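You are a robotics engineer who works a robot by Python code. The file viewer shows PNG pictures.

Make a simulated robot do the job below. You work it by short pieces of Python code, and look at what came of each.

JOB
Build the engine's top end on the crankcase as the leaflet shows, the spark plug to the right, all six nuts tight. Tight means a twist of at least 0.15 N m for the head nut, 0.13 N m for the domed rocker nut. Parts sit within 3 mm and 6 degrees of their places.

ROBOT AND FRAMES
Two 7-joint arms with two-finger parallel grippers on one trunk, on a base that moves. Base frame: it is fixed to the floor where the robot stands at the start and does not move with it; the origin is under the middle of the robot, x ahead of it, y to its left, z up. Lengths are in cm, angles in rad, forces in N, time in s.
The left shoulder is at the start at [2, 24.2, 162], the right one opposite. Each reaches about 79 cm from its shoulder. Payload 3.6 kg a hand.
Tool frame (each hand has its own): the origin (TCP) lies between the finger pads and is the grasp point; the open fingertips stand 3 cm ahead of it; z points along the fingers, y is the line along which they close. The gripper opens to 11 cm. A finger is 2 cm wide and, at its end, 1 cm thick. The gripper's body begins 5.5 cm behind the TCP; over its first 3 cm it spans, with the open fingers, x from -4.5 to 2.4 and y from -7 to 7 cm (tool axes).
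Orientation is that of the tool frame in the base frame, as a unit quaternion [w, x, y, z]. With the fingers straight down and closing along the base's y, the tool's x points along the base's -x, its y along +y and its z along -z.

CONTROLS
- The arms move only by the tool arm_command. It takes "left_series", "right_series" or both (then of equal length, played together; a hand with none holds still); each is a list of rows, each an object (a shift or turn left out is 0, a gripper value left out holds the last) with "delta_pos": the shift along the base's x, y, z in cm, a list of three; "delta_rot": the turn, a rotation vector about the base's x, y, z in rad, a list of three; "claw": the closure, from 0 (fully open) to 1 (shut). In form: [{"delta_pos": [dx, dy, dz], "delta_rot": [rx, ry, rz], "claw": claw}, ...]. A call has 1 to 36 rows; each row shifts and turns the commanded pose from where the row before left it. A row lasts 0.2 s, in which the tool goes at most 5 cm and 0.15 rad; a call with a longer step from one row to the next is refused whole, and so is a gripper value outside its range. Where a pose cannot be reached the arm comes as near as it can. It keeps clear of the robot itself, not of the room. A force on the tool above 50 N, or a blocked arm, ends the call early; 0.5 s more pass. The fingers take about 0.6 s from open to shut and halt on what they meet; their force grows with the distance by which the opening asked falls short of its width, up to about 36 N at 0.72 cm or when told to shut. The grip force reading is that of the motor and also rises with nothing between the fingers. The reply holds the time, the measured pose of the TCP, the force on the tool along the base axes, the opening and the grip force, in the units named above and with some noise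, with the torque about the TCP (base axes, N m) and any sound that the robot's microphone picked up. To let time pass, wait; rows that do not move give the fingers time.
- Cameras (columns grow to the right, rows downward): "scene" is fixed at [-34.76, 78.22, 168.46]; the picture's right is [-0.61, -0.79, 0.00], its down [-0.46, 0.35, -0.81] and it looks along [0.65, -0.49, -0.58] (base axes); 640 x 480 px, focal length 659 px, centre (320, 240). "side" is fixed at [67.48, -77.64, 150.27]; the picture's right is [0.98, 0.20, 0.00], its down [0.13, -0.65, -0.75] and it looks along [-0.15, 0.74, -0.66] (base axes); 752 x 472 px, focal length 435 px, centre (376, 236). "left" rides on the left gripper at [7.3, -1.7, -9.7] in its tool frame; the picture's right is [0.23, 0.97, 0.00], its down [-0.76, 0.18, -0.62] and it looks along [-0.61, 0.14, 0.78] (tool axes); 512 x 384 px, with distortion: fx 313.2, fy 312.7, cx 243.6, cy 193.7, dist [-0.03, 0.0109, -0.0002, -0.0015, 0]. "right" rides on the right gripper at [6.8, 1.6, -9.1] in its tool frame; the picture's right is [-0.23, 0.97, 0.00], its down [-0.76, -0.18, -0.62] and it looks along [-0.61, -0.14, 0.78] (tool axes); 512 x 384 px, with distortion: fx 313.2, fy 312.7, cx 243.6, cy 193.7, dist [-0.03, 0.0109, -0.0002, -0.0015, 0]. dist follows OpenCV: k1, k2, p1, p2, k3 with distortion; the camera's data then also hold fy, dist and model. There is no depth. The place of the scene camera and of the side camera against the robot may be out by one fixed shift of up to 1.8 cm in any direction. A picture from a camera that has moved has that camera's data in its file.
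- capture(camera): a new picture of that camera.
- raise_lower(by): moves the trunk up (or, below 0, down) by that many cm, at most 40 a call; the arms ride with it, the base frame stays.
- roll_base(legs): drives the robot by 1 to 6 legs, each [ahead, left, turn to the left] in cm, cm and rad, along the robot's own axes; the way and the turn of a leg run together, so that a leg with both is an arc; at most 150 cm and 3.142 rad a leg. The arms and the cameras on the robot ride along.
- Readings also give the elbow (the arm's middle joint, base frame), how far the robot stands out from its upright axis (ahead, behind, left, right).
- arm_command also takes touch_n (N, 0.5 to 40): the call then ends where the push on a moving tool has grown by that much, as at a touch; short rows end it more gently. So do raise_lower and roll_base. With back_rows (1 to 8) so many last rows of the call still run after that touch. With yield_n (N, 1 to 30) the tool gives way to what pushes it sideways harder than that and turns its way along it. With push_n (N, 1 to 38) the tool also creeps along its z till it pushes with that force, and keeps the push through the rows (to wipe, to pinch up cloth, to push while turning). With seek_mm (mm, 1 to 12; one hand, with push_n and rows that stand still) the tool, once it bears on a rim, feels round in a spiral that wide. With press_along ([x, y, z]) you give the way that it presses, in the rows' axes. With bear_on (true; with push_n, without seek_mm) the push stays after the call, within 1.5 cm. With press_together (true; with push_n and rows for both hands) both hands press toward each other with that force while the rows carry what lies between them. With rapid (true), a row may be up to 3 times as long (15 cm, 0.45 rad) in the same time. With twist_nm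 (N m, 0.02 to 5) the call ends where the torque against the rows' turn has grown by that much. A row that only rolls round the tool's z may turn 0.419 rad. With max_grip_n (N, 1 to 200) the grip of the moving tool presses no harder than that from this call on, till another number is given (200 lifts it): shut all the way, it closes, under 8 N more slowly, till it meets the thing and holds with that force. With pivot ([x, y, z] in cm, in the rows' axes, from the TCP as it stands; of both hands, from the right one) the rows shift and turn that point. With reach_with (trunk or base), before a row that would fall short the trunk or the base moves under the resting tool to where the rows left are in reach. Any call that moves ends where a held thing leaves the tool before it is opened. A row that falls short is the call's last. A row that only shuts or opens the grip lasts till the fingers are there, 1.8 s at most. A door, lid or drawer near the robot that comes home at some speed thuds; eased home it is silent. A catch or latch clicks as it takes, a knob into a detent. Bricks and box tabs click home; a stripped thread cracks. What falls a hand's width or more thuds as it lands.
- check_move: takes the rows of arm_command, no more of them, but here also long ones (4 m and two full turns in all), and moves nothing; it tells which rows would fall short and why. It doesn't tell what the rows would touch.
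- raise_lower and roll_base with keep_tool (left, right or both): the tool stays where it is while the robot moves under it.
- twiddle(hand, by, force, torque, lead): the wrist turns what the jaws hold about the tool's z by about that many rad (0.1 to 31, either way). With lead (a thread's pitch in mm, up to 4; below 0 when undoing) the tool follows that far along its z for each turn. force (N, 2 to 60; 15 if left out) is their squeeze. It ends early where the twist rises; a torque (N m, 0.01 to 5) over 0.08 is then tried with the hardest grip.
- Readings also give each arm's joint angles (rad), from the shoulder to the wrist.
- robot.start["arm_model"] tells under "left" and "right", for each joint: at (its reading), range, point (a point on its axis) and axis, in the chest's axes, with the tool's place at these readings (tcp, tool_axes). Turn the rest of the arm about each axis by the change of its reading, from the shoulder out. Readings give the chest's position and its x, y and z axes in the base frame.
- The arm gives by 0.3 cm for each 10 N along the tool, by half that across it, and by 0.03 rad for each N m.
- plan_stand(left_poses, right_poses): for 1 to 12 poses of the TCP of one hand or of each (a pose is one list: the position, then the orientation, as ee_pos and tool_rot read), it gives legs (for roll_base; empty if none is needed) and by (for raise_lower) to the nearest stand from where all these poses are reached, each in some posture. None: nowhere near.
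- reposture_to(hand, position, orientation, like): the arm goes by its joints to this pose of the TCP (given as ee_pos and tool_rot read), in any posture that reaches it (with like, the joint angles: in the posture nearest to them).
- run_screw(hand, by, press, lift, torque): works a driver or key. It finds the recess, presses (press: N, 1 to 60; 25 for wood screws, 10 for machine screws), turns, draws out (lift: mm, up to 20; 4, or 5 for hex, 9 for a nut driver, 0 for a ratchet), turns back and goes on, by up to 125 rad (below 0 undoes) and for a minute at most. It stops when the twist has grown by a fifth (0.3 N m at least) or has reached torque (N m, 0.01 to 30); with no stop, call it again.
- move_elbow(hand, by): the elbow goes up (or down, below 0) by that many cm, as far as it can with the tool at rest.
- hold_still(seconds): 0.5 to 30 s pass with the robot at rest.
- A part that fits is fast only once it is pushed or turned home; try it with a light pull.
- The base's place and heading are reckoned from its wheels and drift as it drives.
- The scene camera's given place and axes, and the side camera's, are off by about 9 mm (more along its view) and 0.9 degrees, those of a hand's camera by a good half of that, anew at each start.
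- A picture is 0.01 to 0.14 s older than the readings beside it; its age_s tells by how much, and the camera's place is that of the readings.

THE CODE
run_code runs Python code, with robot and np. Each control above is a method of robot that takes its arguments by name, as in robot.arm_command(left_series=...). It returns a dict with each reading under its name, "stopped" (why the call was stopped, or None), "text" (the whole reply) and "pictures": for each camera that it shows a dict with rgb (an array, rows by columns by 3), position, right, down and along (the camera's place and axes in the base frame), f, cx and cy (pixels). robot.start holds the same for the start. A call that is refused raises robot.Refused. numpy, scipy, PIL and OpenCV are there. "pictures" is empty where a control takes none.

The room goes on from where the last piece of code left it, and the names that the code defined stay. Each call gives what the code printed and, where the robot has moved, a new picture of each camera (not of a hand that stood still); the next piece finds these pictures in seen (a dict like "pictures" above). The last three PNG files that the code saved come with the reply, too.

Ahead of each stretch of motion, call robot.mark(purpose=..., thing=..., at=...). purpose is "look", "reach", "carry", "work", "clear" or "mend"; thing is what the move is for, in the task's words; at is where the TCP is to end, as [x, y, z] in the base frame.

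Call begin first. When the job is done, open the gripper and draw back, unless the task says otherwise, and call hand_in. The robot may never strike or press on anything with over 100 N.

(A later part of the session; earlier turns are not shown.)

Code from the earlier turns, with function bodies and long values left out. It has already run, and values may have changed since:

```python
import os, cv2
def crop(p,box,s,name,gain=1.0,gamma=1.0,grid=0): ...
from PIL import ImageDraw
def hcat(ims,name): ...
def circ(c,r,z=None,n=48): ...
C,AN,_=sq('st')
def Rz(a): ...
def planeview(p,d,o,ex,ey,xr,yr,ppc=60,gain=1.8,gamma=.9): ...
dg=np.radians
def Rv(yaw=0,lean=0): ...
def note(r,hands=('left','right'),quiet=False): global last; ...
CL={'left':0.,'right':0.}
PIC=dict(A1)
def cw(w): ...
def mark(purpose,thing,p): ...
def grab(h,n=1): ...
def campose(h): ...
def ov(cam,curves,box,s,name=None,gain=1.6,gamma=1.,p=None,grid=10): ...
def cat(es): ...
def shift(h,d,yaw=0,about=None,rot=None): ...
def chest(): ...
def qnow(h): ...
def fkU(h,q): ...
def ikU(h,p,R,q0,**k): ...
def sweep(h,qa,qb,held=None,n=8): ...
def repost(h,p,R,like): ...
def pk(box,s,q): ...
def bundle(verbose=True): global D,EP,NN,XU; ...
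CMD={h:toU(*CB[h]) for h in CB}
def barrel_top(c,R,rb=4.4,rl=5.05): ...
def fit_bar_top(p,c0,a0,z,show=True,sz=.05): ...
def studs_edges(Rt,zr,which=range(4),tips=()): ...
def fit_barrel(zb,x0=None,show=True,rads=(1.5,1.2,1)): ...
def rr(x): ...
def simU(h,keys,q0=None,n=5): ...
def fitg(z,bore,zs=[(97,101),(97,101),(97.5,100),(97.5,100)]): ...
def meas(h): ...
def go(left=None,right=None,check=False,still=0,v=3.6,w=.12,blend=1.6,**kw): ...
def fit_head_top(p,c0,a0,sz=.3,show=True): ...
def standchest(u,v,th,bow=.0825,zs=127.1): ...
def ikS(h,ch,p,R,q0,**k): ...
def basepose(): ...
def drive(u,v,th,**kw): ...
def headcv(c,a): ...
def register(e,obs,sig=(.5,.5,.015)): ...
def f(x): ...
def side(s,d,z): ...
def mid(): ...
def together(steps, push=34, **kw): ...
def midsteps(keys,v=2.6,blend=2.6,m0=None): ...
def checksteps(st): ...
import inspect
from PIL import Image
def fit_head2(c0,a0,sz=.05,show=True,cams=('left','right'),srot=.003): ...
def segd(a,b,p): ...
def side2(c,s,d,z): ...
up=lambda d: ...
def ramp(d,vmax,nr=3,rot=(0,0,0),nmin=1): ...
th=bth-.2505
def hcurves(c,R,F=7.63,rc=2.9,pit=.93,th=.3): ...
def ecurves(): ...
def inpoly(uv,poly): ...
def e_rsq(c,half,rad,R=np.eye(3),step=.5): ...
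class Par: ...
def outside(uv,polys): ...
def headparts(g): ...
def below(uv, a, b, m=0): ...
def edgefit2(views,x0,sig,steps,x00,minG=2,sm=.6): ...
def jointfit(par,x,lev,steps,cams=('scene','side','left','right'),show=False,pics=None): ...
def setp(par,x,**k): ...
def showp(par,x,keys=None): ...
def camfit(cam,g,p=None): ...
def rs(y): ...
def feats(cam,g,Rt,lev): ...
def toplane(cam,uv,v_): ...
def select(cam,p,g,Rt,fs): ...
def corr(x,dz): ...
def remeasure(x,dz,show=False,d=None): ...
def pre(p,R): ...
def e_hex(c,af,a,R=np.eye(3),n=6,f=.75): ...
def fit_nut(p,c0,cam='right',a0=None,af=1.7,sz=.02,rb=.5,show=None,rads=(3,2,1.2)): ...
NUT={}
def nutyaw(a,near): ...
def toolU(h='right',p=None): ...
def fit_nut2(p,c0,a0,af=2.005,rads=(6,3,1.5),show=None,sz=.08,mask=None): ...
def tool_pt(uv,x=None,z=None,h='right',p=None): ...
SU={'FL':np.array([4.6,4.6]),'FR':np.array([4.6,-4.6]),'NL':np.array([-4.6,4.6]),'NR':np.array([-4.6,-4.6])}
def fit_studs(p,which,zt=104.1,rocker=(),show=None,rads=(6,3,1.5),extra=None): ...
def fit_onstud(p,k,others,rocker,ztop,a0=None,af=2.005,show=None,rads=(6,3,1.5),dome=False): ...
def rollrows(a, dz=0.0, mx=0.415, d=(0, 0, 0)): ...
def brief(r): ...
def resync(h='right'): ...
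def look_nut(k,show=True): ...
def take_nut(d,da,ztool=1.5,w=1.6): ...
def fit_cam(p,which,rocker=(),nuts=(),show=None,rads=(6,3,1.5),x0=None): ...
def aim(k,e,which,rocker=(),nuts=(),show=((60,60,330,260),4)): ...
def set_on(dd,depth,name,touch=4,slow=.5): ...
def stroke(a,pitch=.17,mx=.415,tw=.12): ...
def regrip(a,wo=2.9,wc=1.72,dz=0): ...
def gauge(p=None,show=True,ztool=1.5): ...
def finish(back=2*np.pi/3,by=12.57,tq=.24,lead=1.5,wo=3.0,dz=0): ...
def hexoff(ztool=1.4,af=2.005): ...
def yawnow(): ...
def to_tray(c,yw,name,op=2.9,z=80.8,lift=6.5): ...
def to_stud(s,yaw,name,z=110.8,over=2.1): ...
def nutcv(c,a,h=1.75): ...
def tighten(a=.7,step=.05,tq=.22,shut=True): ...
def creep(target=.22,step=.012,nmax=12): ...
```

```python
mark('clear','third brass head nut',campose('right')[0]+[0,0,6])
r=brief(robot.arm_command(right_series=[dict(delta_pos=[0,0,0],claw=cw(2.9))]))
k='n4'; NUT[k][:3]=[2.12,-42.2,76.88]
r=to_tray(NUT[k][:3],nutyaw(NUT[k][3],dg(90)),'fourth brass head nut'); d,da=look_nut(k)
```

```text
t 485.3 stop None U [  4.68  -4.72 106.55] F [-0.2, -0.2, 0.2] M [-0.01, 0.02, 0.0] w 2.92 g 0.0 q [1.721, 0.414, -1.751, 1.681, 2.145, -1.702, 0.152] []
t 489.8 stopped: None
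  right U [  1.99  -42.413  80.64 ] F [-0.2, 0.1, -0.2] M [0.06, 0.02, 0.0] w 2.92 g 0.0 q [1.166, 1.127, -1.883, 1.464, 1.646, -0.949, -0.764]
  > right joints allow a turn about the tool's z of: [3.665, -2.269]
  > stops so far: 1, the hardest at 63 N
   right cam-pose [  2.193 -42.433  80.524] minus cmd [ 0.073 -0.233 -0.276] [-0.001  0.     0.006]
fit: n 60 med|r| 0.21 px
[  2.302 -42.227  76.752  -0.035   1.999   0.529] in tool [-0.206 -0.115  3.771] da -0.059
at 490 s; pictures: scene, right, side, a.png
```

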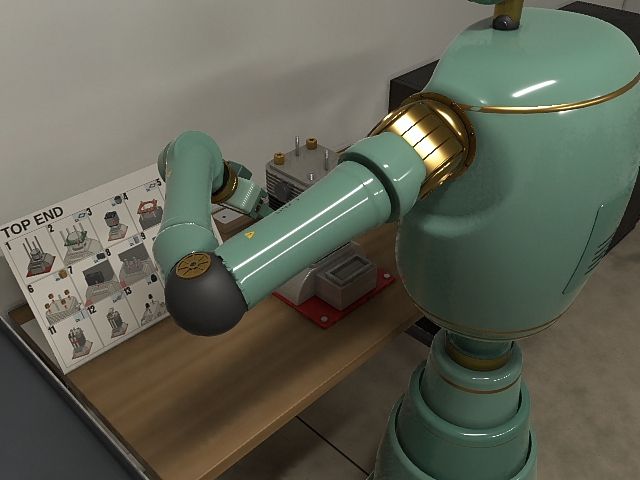

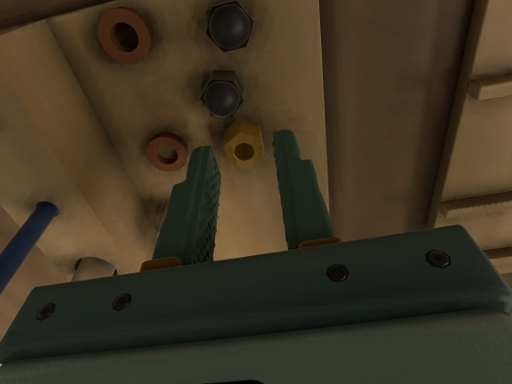

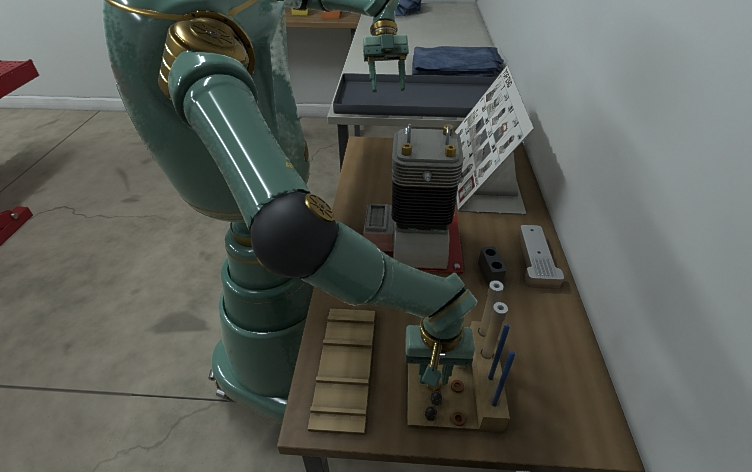

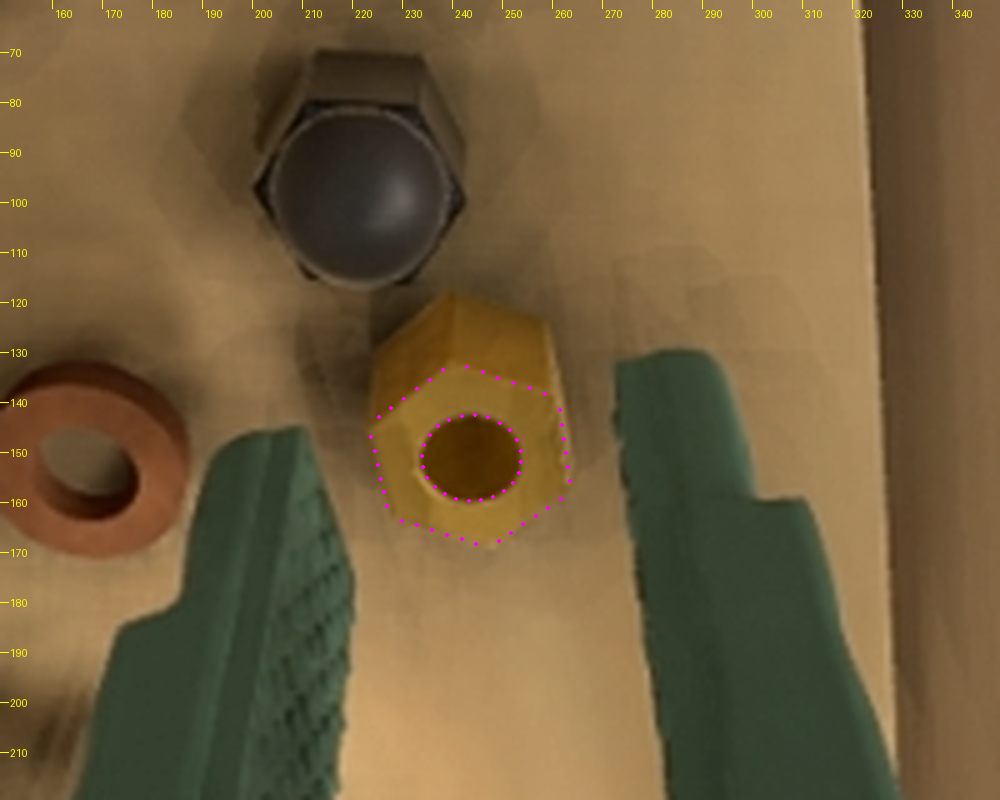

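```python
DP=PIC['right']; DP['ep']=4
EN=take_nut(np.array([-.15,-.1,3.69]),-.025)
if abs(EN[0])<.25 and last['right_grasp_force']>8:
    r=to_stud(SU['NL'],dg(205),'fourth brass head nut to the near left stud')
    dd,zb=aim('NL',EN,['NL'],[-1],['NR'],show=((100,40,470,260),3.5))
```

```text
t 490.8 stopped: None
  right U [  2.101 -42.035  78.42 ] F [1.0, -0.8, -0.4] M [0.0, -0.01, -0.05] w 2.92 g 0.1 q [1.119, 1.073, -1.88, 1.393, 1.642, -0.902, -0.766]
  > right joints allow a turn about the tool's z of: [3.665, -2.269]
  > stops so far: 1, the hardest at 63 N
   right cam-pose [  2.175 -42.056  78.43 ] minus cmd [-0.07  -0.037 -0.179] [-0.001  0.001  0.006]
t 491.6 stopped: None
  right U [  2.082 -42.022  78.54 ] F [0.1, 0.1, -0.4] M [0.0, 0.0, 0.04] w 1.94 g 17.9 q [1.119, 1.072, -1.88, 1.389, 1.646, -0.904, -0.759]
  > right joints allow a turn about the tool's z of: [3.665, -2.269]
  > stops so far: 1, the hardest at 63 N
   right cam-pose [  2.271 -42.032  78.479] minus cmd [ 0.026 -0.013 -0.131] [ 0.     0.003 -0.003]
fit: n 56 med|r| 0.18 px
nut in hand [-0.016 -0.002  1.771]
t 496.5 stopped: None
  right U [ -4.681   4.623 110.75 ] F [0.5, 0.3, 0.6] M [0.0, 0.03, -0.02] w 1.94 g 17.5 q [1.698, 0.166, -1.564, 1.777, 2.236, -1.915, -1.213]
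  > right joints allow a turn about the tool's z of: [5.061, -2.269]
  > stops so far: 1, the hardest at 63 N
   right cam-pose [ -4.671   4.618 110.669] minus cmd [-0.071  0.018 -0.131] [ 0.004 -0.004  0.001]
fit: n 77 med|r| 0.43 px
dx [-0.071 -0.101  0.216 -0.002] tcp true [ -4.742   4.517 110.885] nut bottom [ -4.744   4.525 107.264]
at 497 s; pictures: scene, right, side, a.png
```

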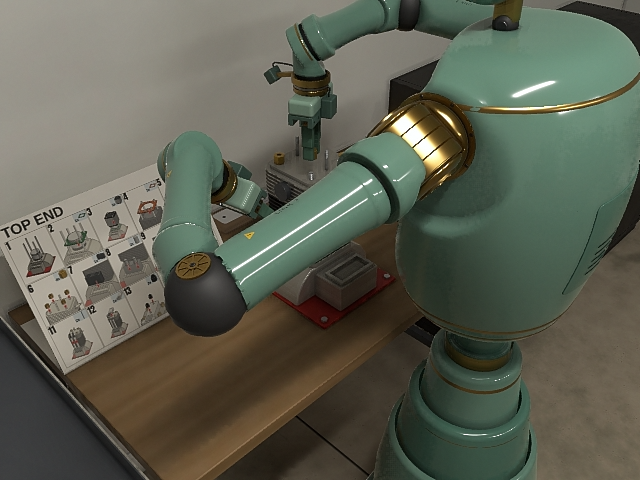

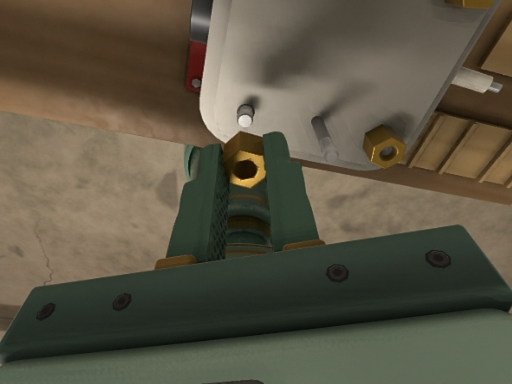

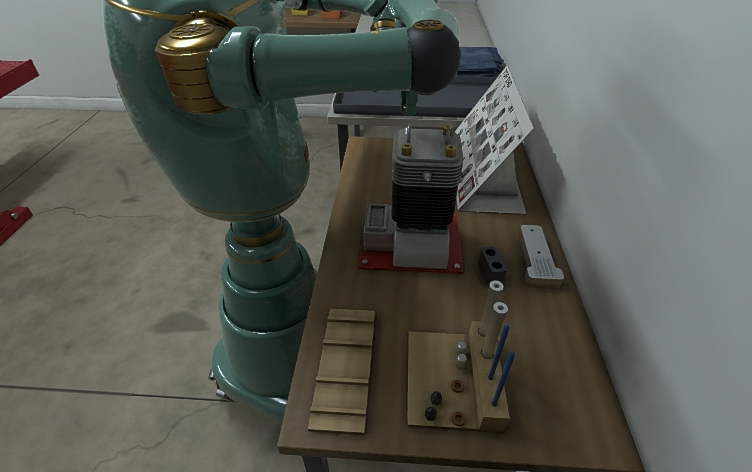

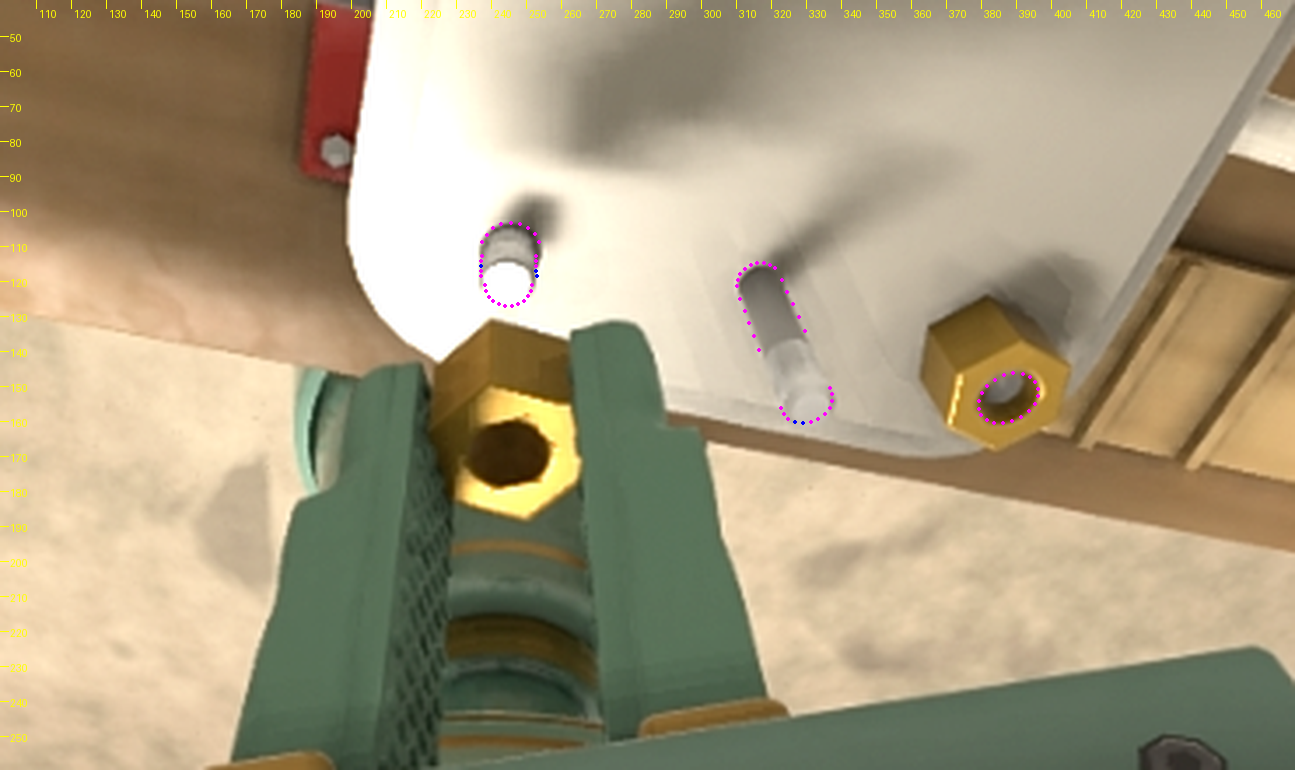

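```python
r=set_on(np.array([.12,.06,0]),3.8,'fourth brass head nut onto the stud',touch=5)
grab('left',8); crop(PIC['left'],(192,170,270,235),10,'a.png',1.6,1,10)
```

```text
t 499.2 stopped: stopped in row 11 (right hand): the force on the tool changed by as much as was asked; the commanded pose now lies on the row's line, as far along as the tool got
  right U [ -4.495   4.649 107.58 ] F [0.0, 0.0, 0.2] M [-0.01, -0.01, 0.03] w 1.94 g 17.6 q [1.623, 0.169, -1.588, 1.772, 2.142, -1.885, -1.237]
  > right joints allow a turn about the tool's z of: [5.061, -2.269]
  > stops so far: 1, the hardest at 63 N
  > stopped in row 11 (right hand): the force on the tool changed by as much as was asked; the commanded pose now lies on the row's line, as far along as the tool got
   right cam-pose [ -4.432   4.525 107.525] minus cmd [ 0.048 -0.135  1.125] [ 0.005 -0.003  0.001]
  cmd reset to [ -4.48    4.66  107.552]
went down 3.144658715264157 expected 3.8
at 499 s; pictures: scene, right, side, a.png
```

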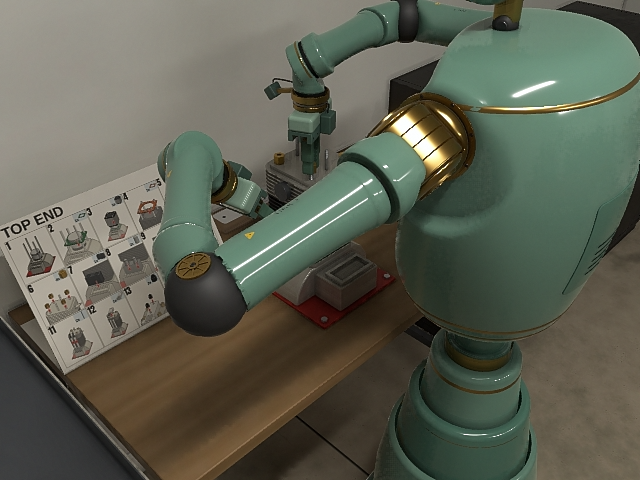

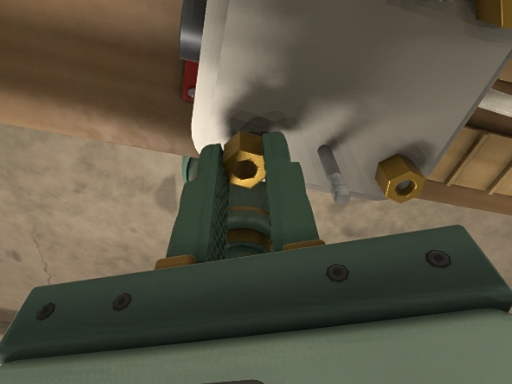

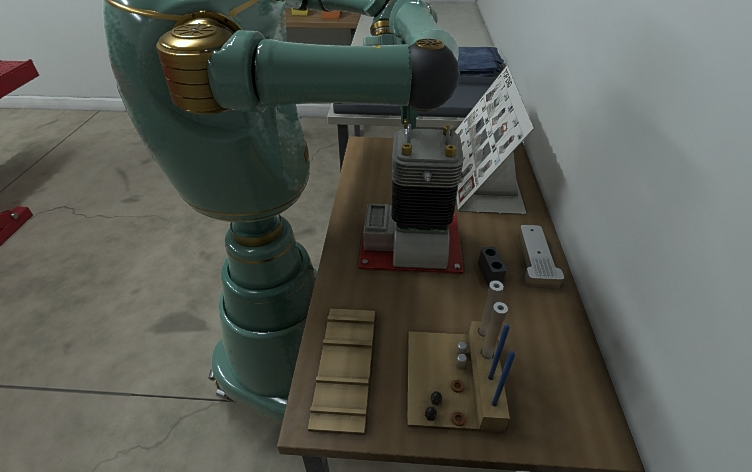

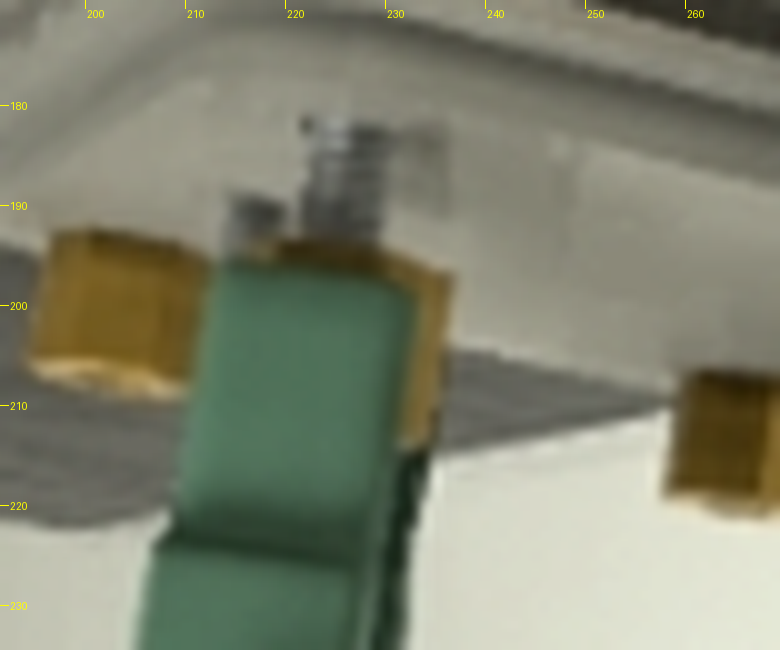

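```python
x=fit_cam(PIC['right'],[],[-1],['NR'],show=[((200,100,460,230),5)],rads=(2.5,2,1.5),x0=[-.07,-.1,.2,0]); p,R=campose('right'); print(x,p+x[:3],p+x[:3]+R@[0.02,0,3.6])
grab('scene',10); grab('side',10)
cv=nutcv(np.array([-4.6,4.6,104.2]),dg(205)+np.pi/2)+[circ([-4.6,4.6,102.75],.5)]
hcat([ov('left',cv,(205,175,250,220),11,None,1.5),ov('side',cv,(392,108,426,142),14.5,None,1.6),ov('scene',cv,(294,150,328,184),14.5,None,1.6)],'b.png')
```

```text
fit: n 51 med|r| 0.31 px
[ 0.207 -0.081  0.272 -0.016] [ -4.225   4.444 107.797] [ -4.197   4.469 104.197]
at 499 s; pictures: a.png, b.png
```

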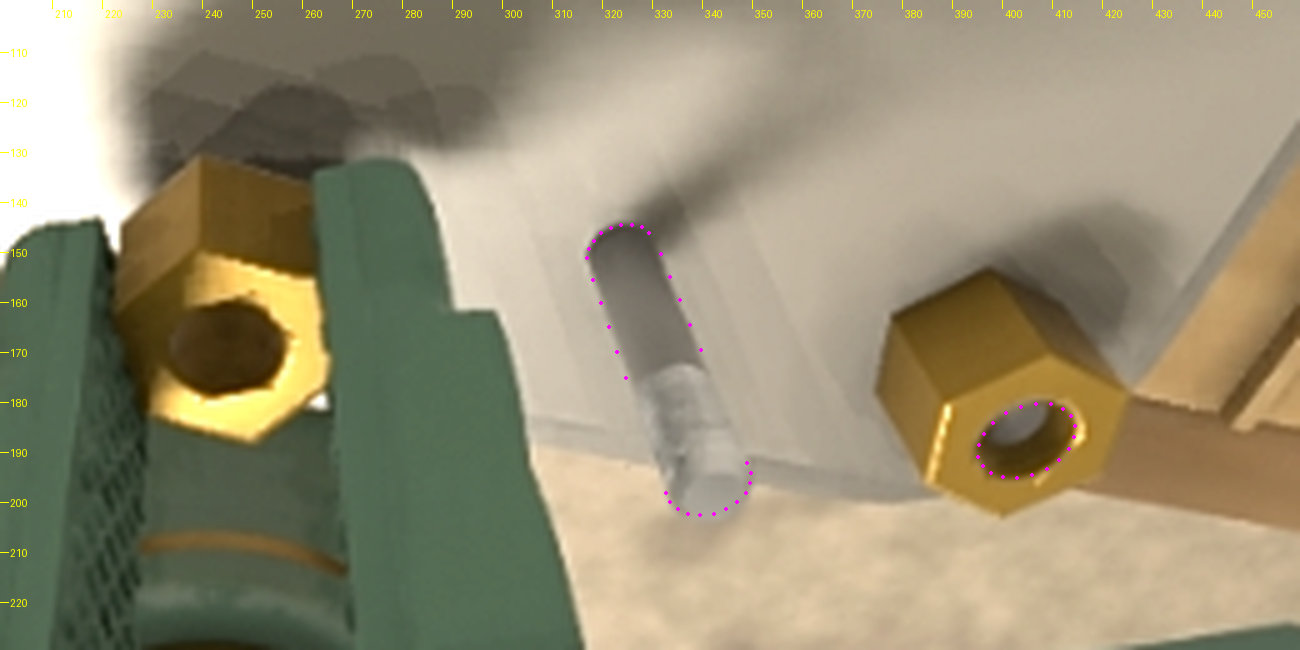

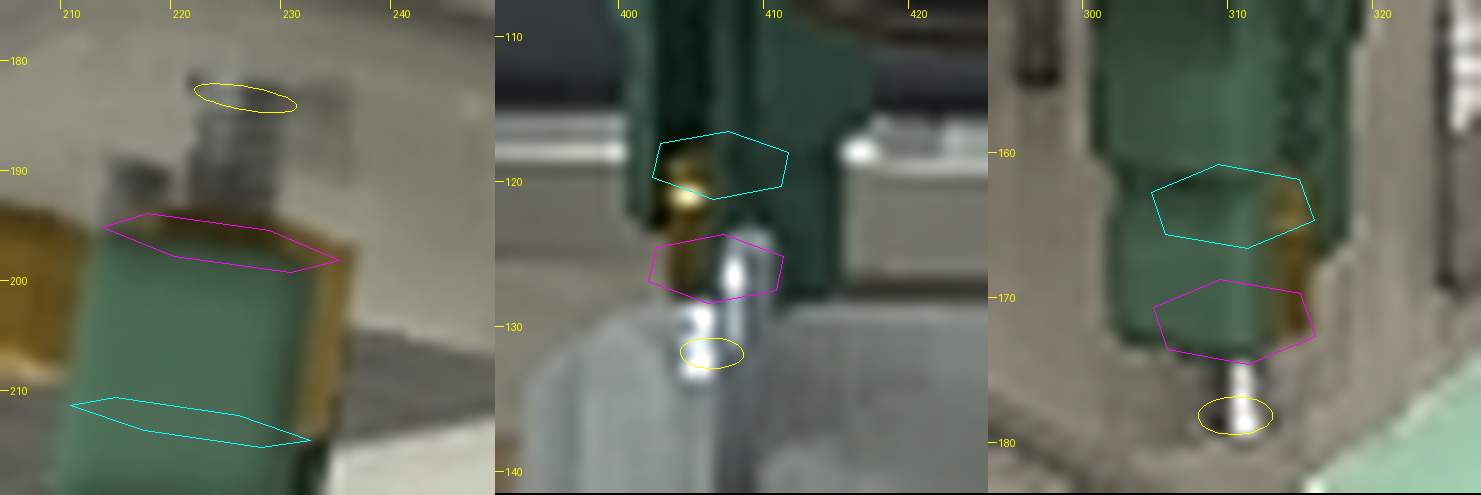

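```python
tg=shift('right',[-.19,.11,0]); z0=campose('right')[0][2]
r=go(right=[(tg[0]+[0,0,.05],tg[1],None,.08),(tg[0]+[0,0,-1.3],tg[1],None,.12)],blend=1,touch_n=5); grab('right',8); print('went down',z0-campose('right')[0][2])
```

```text
t 502.4 stopped: stopped in row 13 (right hand): the force on the tool changed by as much as was asked; the commanded pose now lies on the row's line, as far along as the tool got
  right U [ -4.726   4.74  106.9  ] F [1.3, -3.4, 1.2] M [-0.01, -0.05, 0.01] w 1.94 g 18.1 q [1.611, 0.161, -1.597, 1.77, 2.122, -1.878, -1.232]
  > right joints allow a turn about the tool's z of: [5.061, -2.269]
  > stops so far: 1, the hardest at 63 N
  > stopped in row 13 (right hand): the force on the tool changed by as much as was asked; the commanded pose now lies on the row's line, as far along as the tool got
   right cam-pose [ -4.581   4.646 106.873] minus cmd [ 0.089 -0.124  0.621] [ 0.    -0.004  0.001]
  cmd reset to [ -4.67    4.77  106.887]
went down 0.651629077437704
at 502 s; pictures: scene, right, side
```

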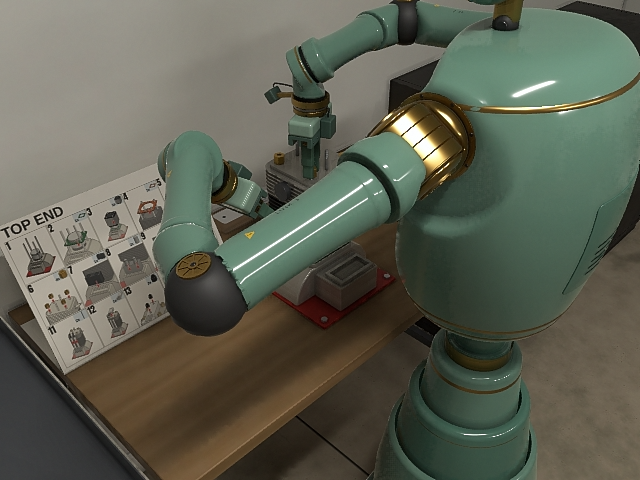

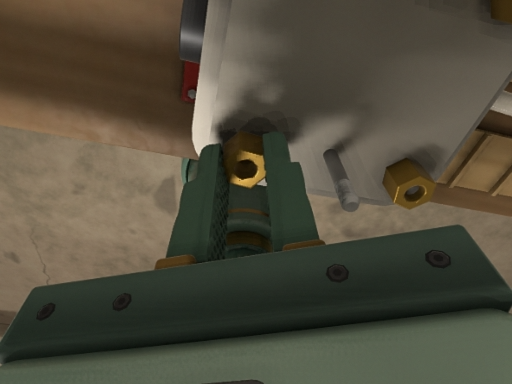

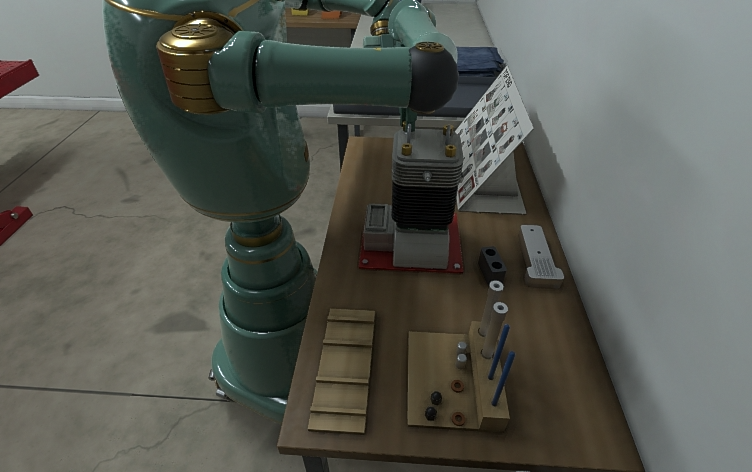

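```python
mark('work','fourth brass head nut: run it down',CMD['right'][0]+[0,0,-.6])
r=stroke(3.7,.15,mx=.32)
for i in range(3):
    if r['stopped']: break
    r=regrip(5*np.pi/3,dz=-.06 if i==0 else 0); r=stroke(5*np.pi/3,.15)
dep=gauge(ztool=1.7)
```

```text
t 505.4 stop None U [ -4.59   4.77 106.63] F [2.3, -1.1, 4.1] M [-0.03, 0.06, 0.02] w 1.94 g 17.6 q [2.173, -0.035, -2.194, 1.765, 2.377, -1.08, 2.002] []
t 509.5 stop None U [ -4.63   4.77 106.7 ] F [0.9, 2.8, -0.2] M [0.05, -0.06, -0.01] w 1.97 g 8.3 q [1.386, 0.145, -1.367, 1.773, 2.129, -2.218, -2.62] []
t 512.7 stop None U [ -4.71   4.76 106.54] F [3.3, 0.2, 2.7] M [-0.04, -0.02, 0.01] w 1.96 g 10.5 q [2.157, -0.028, -2.182, 1.768, 2.353, -1.091, 2.026] []
t 516.8 stop None U [ -4.6    4.91 106.58] F [-0.4, 1.8, 0.0] M [0.03, -0.01, -0.01] w 1.96 g 10.9 q [1.375, 0.143, -1.36, 1.77, 2.129, -2.231, -2.613] []
t 520.0 stop None U [ -4.66   4.74 106.39] F [2.8, 0.3, 0.3] M [-0.01, -0.05, 0.02] w 1.96 g 10.3 q [2.147, -0.028, -2.183, 1.766, 2.344, -1.089, 2.025] []
t 524.3 stop None U [ -4.65   4.7  106.39] F [2.6, 1.3, 1.2] M [-0.03, 0.02, 0.02] w 1.96 g 10.8 q [1.377, 0.141, -1.363, 1.768, 2.129, -2.231, -2.611] []
t 527.5 stop None U [ -4.65   4.76 106.27] F [2.2, -1.2, 0.3] M [0.01, -0.08, 0.01] w 1.96 g 10.7 q [2.147, -0.026, -2.182, 1.766, 2.342, -1.091, 2.026] []
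fit: n 58 med|r| 0.20 px
nut in tool [-0.003 -0.003  1.627] top z 104.60 stud depth 0.58 (score 0.0075)
at 527 s; pictures: scene, right, side, a.png
```

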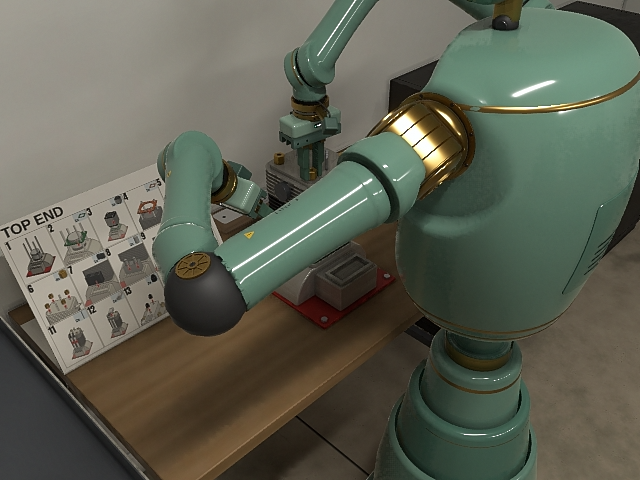

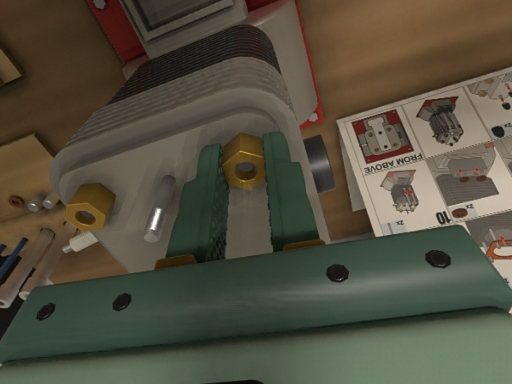

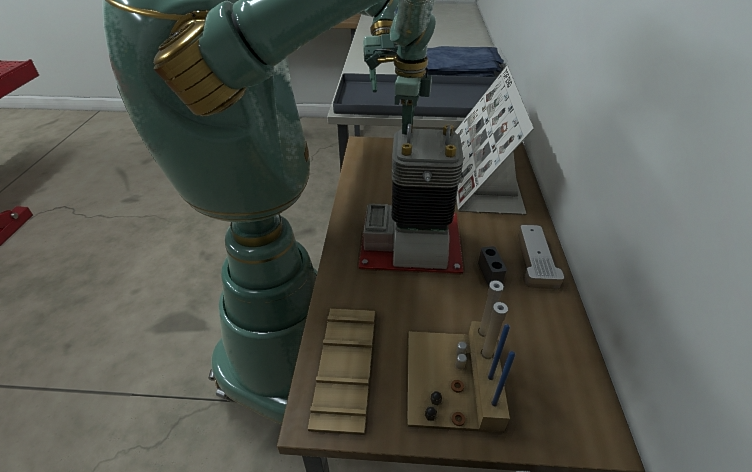

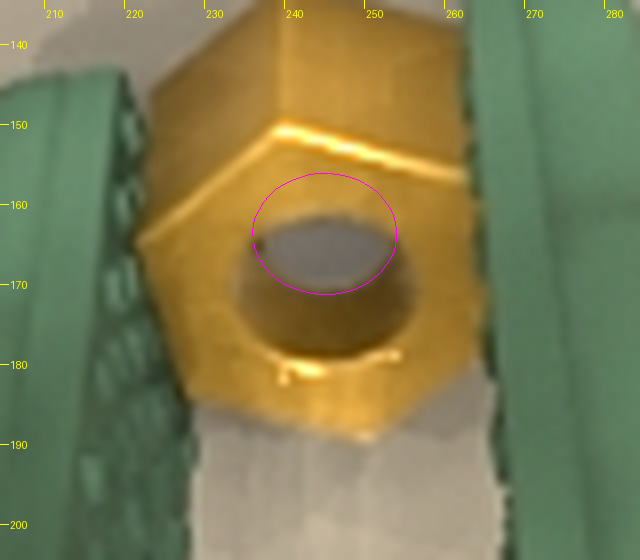

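```python
r=regrip(4*np.pi/3); r=stroke(4.6,.15,mx=.3,tw=.1)
if not r['stopped']:
    r=regrip(np.pi,wc=.5); r=tighten(2.5,.07,shut=False)
if r['stopped']: r=creep(step=.01)
```

```text
t 531.3 stop None U [ -4.65   4.75 106.3 ] F [0.8, -1.3, -1.0] M [-0.01, -0.08, -0.01] w 1.96 g 11.4 q [1.518, 0.157, -1.518, 1.761, 2.11, -1.995, -1.676] []
t 535.0 stop None U [ -4.66   4.69 106.1 ] F [3.3, 0.2, 2.3] M [0.01, 0.0, 0.0] w 1.96 g 10.8 q [2.182, -0.052, -2.22, 1.766, 2.379, -1.04, 2.395] []
t 538.8 stop None U [ -4.67   4.77 106.13] F [0.3, 1.6, 0.8] M [0.02, 0.0, 0.02] w 1.9 g 35.9 q [1.684, 0.154, -1.695, 1.766, 2.121, -1.742, -0.333] []
t 543.5 stop stopped in row 20 (right hand): the torque grew by the amount asked; the commanded pose is now the measured one U [ -4.43   4.91 106.14] F [-0.7, 1.2, -0.7] M [0.1, -0.23, 0.15] w 1.9 g 36.2 q [1.885, 0.106, -1.908, 1.763, 2.173, -1.452, 0.89] []
turned 1.368
  cmd 0.010 Mz 0.21 q7 0.892 t 544.0 None
  cmd 0.020 Mz 0.15 q7 0.895 t 544.4 None
  cmd 0.030 Mz 0.23 q7 0.904 t 544.8 None
at 545 s; pictures: scene, right, side
```

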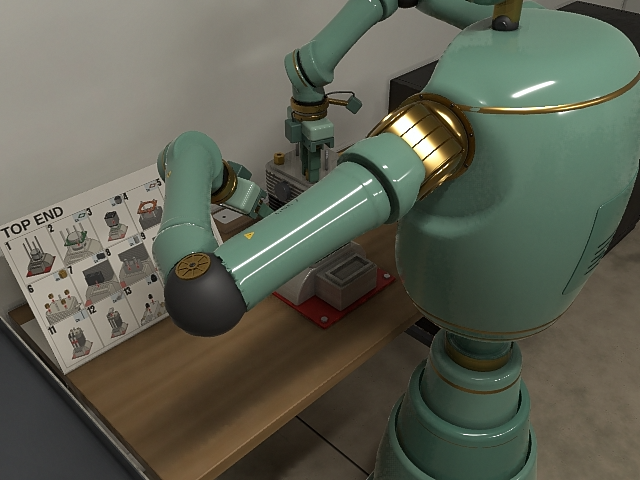

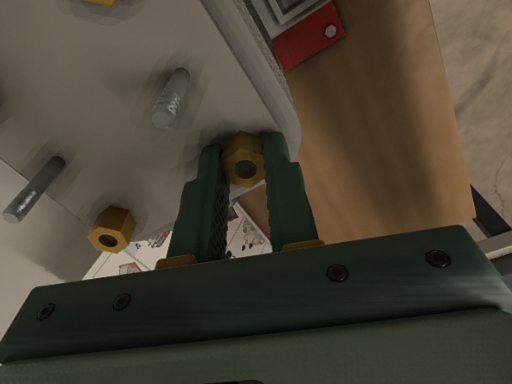

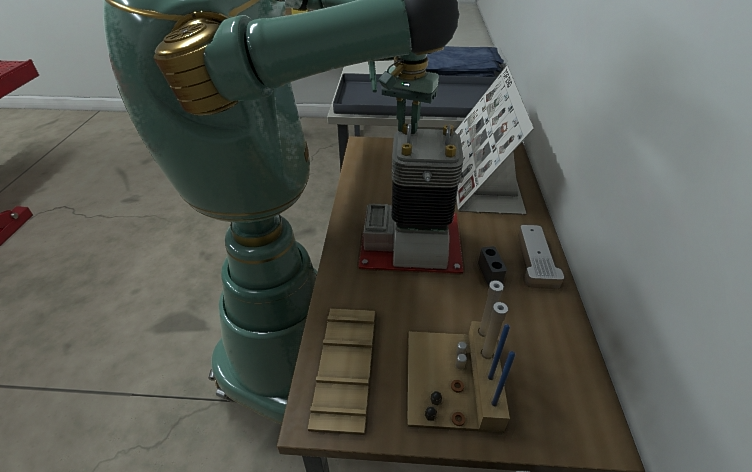

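```python
r=creep(target=.28,step=.025,nmax=8)
```

```text
cmd 0.025 Mz 0.27 q7 0.929 t 545.2 None
  cmd 0.050 Mz 0.34 q7 0.951 t 545.6 None
at 546 s; pictures: scene, right, side
```

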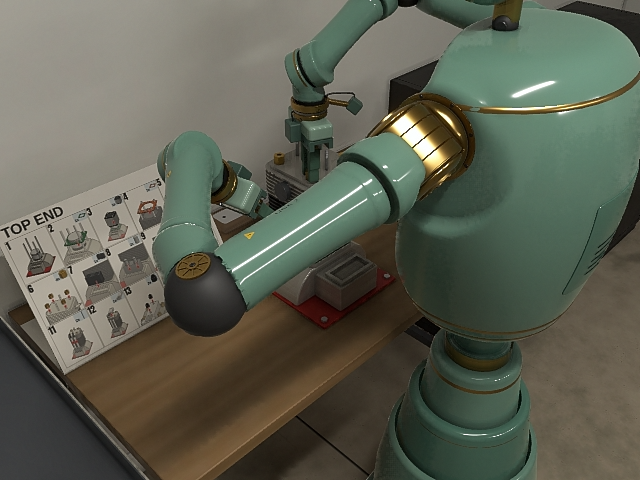

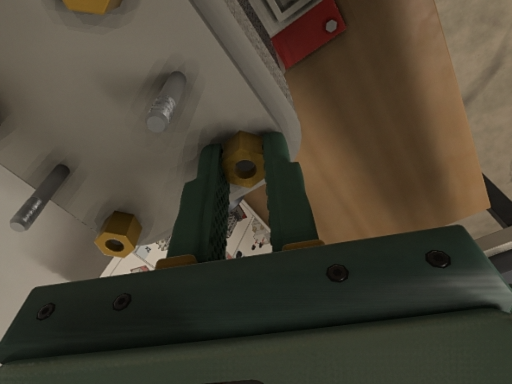

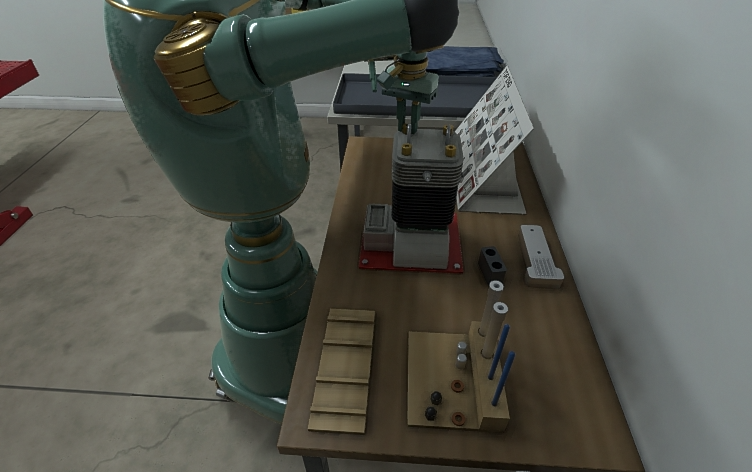

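```python
mark('reach','first brass head nut, far left',[4.6,4.6,106.2])
r=brief(robot.arm_command(right_series=[dict(delta_pos=[0,0,0],claw=cw(2.9))]))
resync(); CL['right']=cw(2.9); p0,R0=CMD['right']; print(p0); Rf=Rv(dg(68.8))
r=go(right=[(p0+[0,0,2.8],R0,None,1.6),([4.62,4.62,109],Rf,None,2.6),([4.62,4.62,106.25],Rf,None,1.3)],blend=1.2,still=1)
da,e=hexoff(1.6)
```

```text
t 546.1 stop None U [ -4.65   4.78 106.09] F [-0.4, -0.8, -0.1] M [0.0, -0.02, -0.01] w 2.92 g 0.0 q [1.895, 0.105, -1.92, 1.766, 2.173, -1.433, 0.96] []
[ -4.549   4.615 106.091]
t 548.2 stopped: None
  right U [  4.503   4.806 106.33 ] F [0.1, 0.0, -0.5] M [-0.01, 0.01, -0.01] w 2.92 g 0.0 q [1.815, 0.093, -1.885, 1.412, 2.25, -1.562, 0.661]
  > right joints allow a turn about the tool's z of: [2.793, -4.189]
  > stops so far: 1, the hardest at 63 N
   right cam-pose [  4.549   4.673 106.306] minus cmd [-0.071  0.053  0.056] [-0.005 -0.001 -0.001]
fit: n 57 med|r| 0.13 px
hex - tool (ccw +) 0.022 in tool [ 0.143 -0.082  1.683]
at 548 s; pictures: scene, right, side, a.png
```

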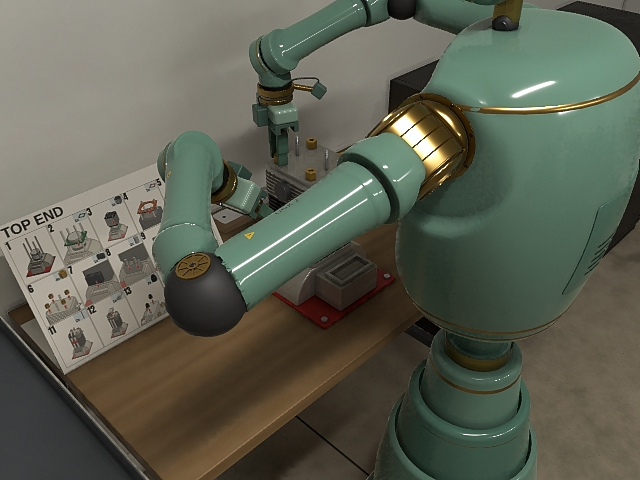

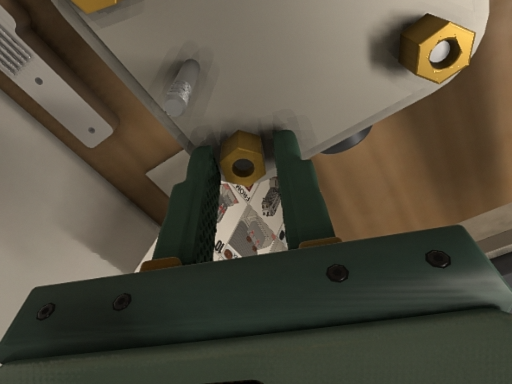

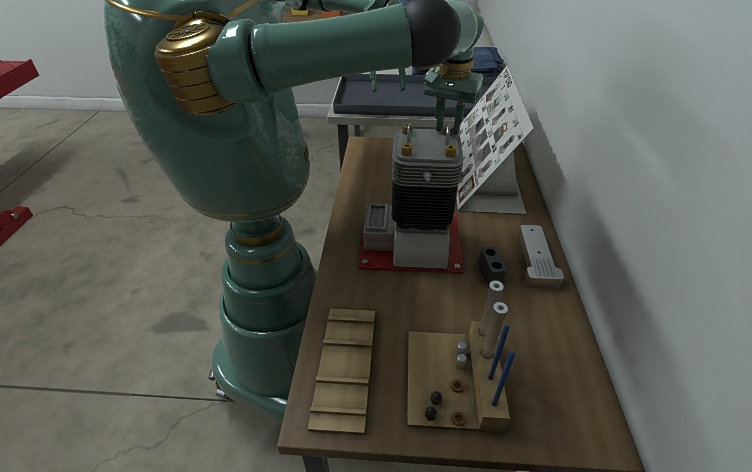

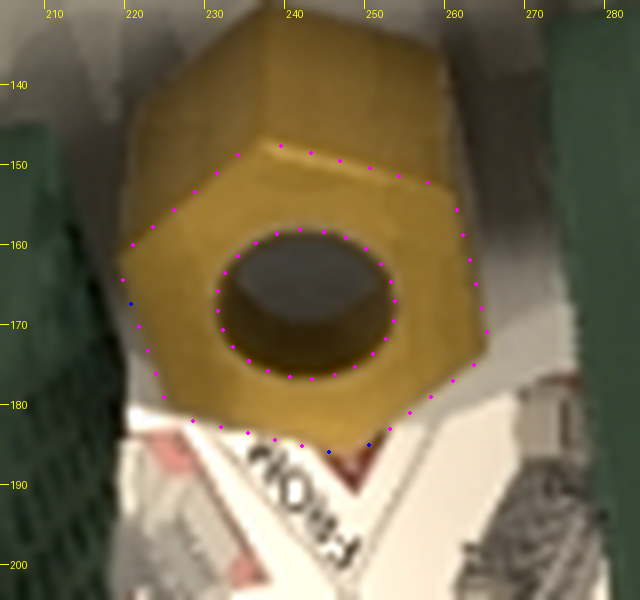

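```python
mark('work','first brass head nut: check that it is tight',campose('right')[0])
o,R=campose('right'); d_=Rz(AN)@(R@[.09,-.1,0]); d_[2]=0
r=brief(robot.arm_command(right_series=[dict(delta_pos=[float(x) for x in d_],delta_rot=[0,0,.008]),dict(delta_pos=[0,0,0],claw=1.0)]))
if r['right_moment'][2]<.27: r=creep(target=.27,step=.012,nmax=10)
```

```text
t 548.9 stop None U [  4.6    4.78 106.24] F [-0.2, 0.4, -0.3] M [-0.03, 0.26, 0.06] w 1.92 g 36.3 q [1.812, 0.094, -1.883, 1.408, 2.248, -1.566, 0.649] []
  cmd 0.012 Mz 0.2 q7 0.653 t 549.4 None
  cmd 0.024 Mz 0.35 q7 0.66 t 549.7 None
at 550 s; pictures: scene, right, side
```

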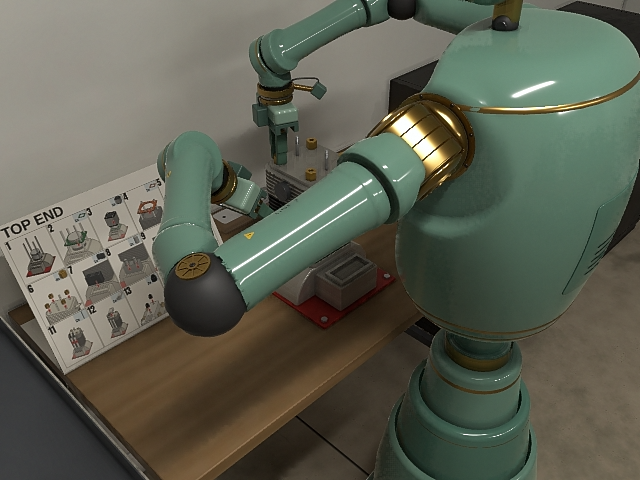

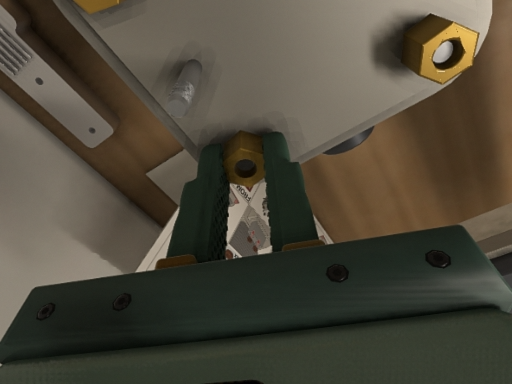

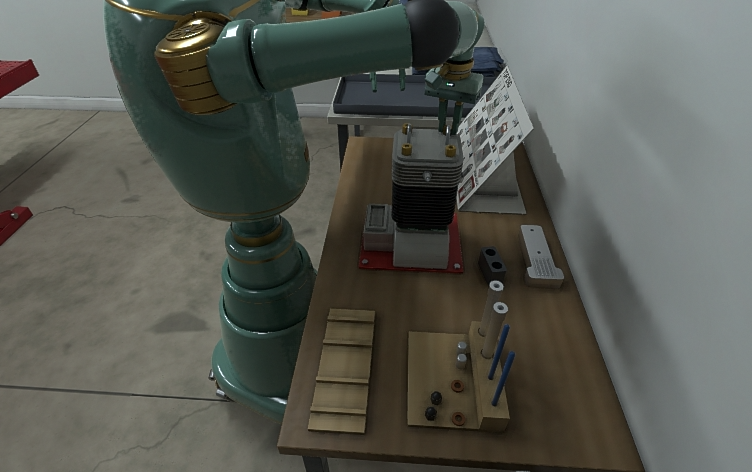

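```python
pics={}
for k,v in list(globals().items()):
    if isinstance(v,dict):
        if 'rgb' in v: pics[k]=v
        else:
            for kk,vv in v.items():
                if isinstance(vv,dict) and 'rgb' in vv: pics[k+'.'+str(kk)]=vv
print(list(pics))
th=[Image.fromarray(v['rgb']).resize((200,150)) for v in pics.values()]
sheet=Image.new('RGB',(1400,150*((len(th)+6)//7)))
for i,(k,t) in enumerate(zip(pics,th)):
    sheet.paste(t,(200*(i%7),150*(i//7))); ImageDraw.Draw(sheet).text((200*(i%7)+2,150*(i//7)+135),k,fill=(255,255,0))
sheet.save('a.png')
import os; print([f for f in os.listdir('.') if f.endswith('.png')])
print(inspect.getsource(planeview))
```

```text
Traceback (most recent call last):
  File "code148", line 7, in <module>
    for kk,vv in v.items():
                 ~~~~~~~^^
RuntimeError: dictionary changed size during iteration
at 550 s; pictures: none, as the robot has not moved
```

```python
def allpics():
    out={}
    for k,v in list(globals().items()):
        if isinstance(v,dict) and k!='pics':
            if 'rgb' in v: out[k]=v
            else:
                for kk,vv in list(v.items()):
                    if isinstance(vv,dict) and 'rgb' in vv: out[k+'.'+str(kk)]=vv
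    return out
pics=allpics()
th=[Image.fromarray(v['rgb']).resize((200,150)) for v in pics.values()]
sheet=Image.new('RGB',(1400,150*((len(th)+6)//7)))
for i,(k,t) in enumerate(zip(pics,th)):
    sheet.paste(t,(200*(i%7),150*(i//7))); ImageDraw.Draw(sheet).text((200*(i%7)+2,150*(i//7)+135),k,fill=(255,255,0))
sheet.save('a.png')
import os; print([f for f in os.listdir('.') if f.endswith('.png')])
```

```text
['r.png', 'a.png', 'c.png', 's.png', 'h.png', 'hh.png', 'd.png', 'l.png', 'b.png']
at 550 s; pictures: a.png
```

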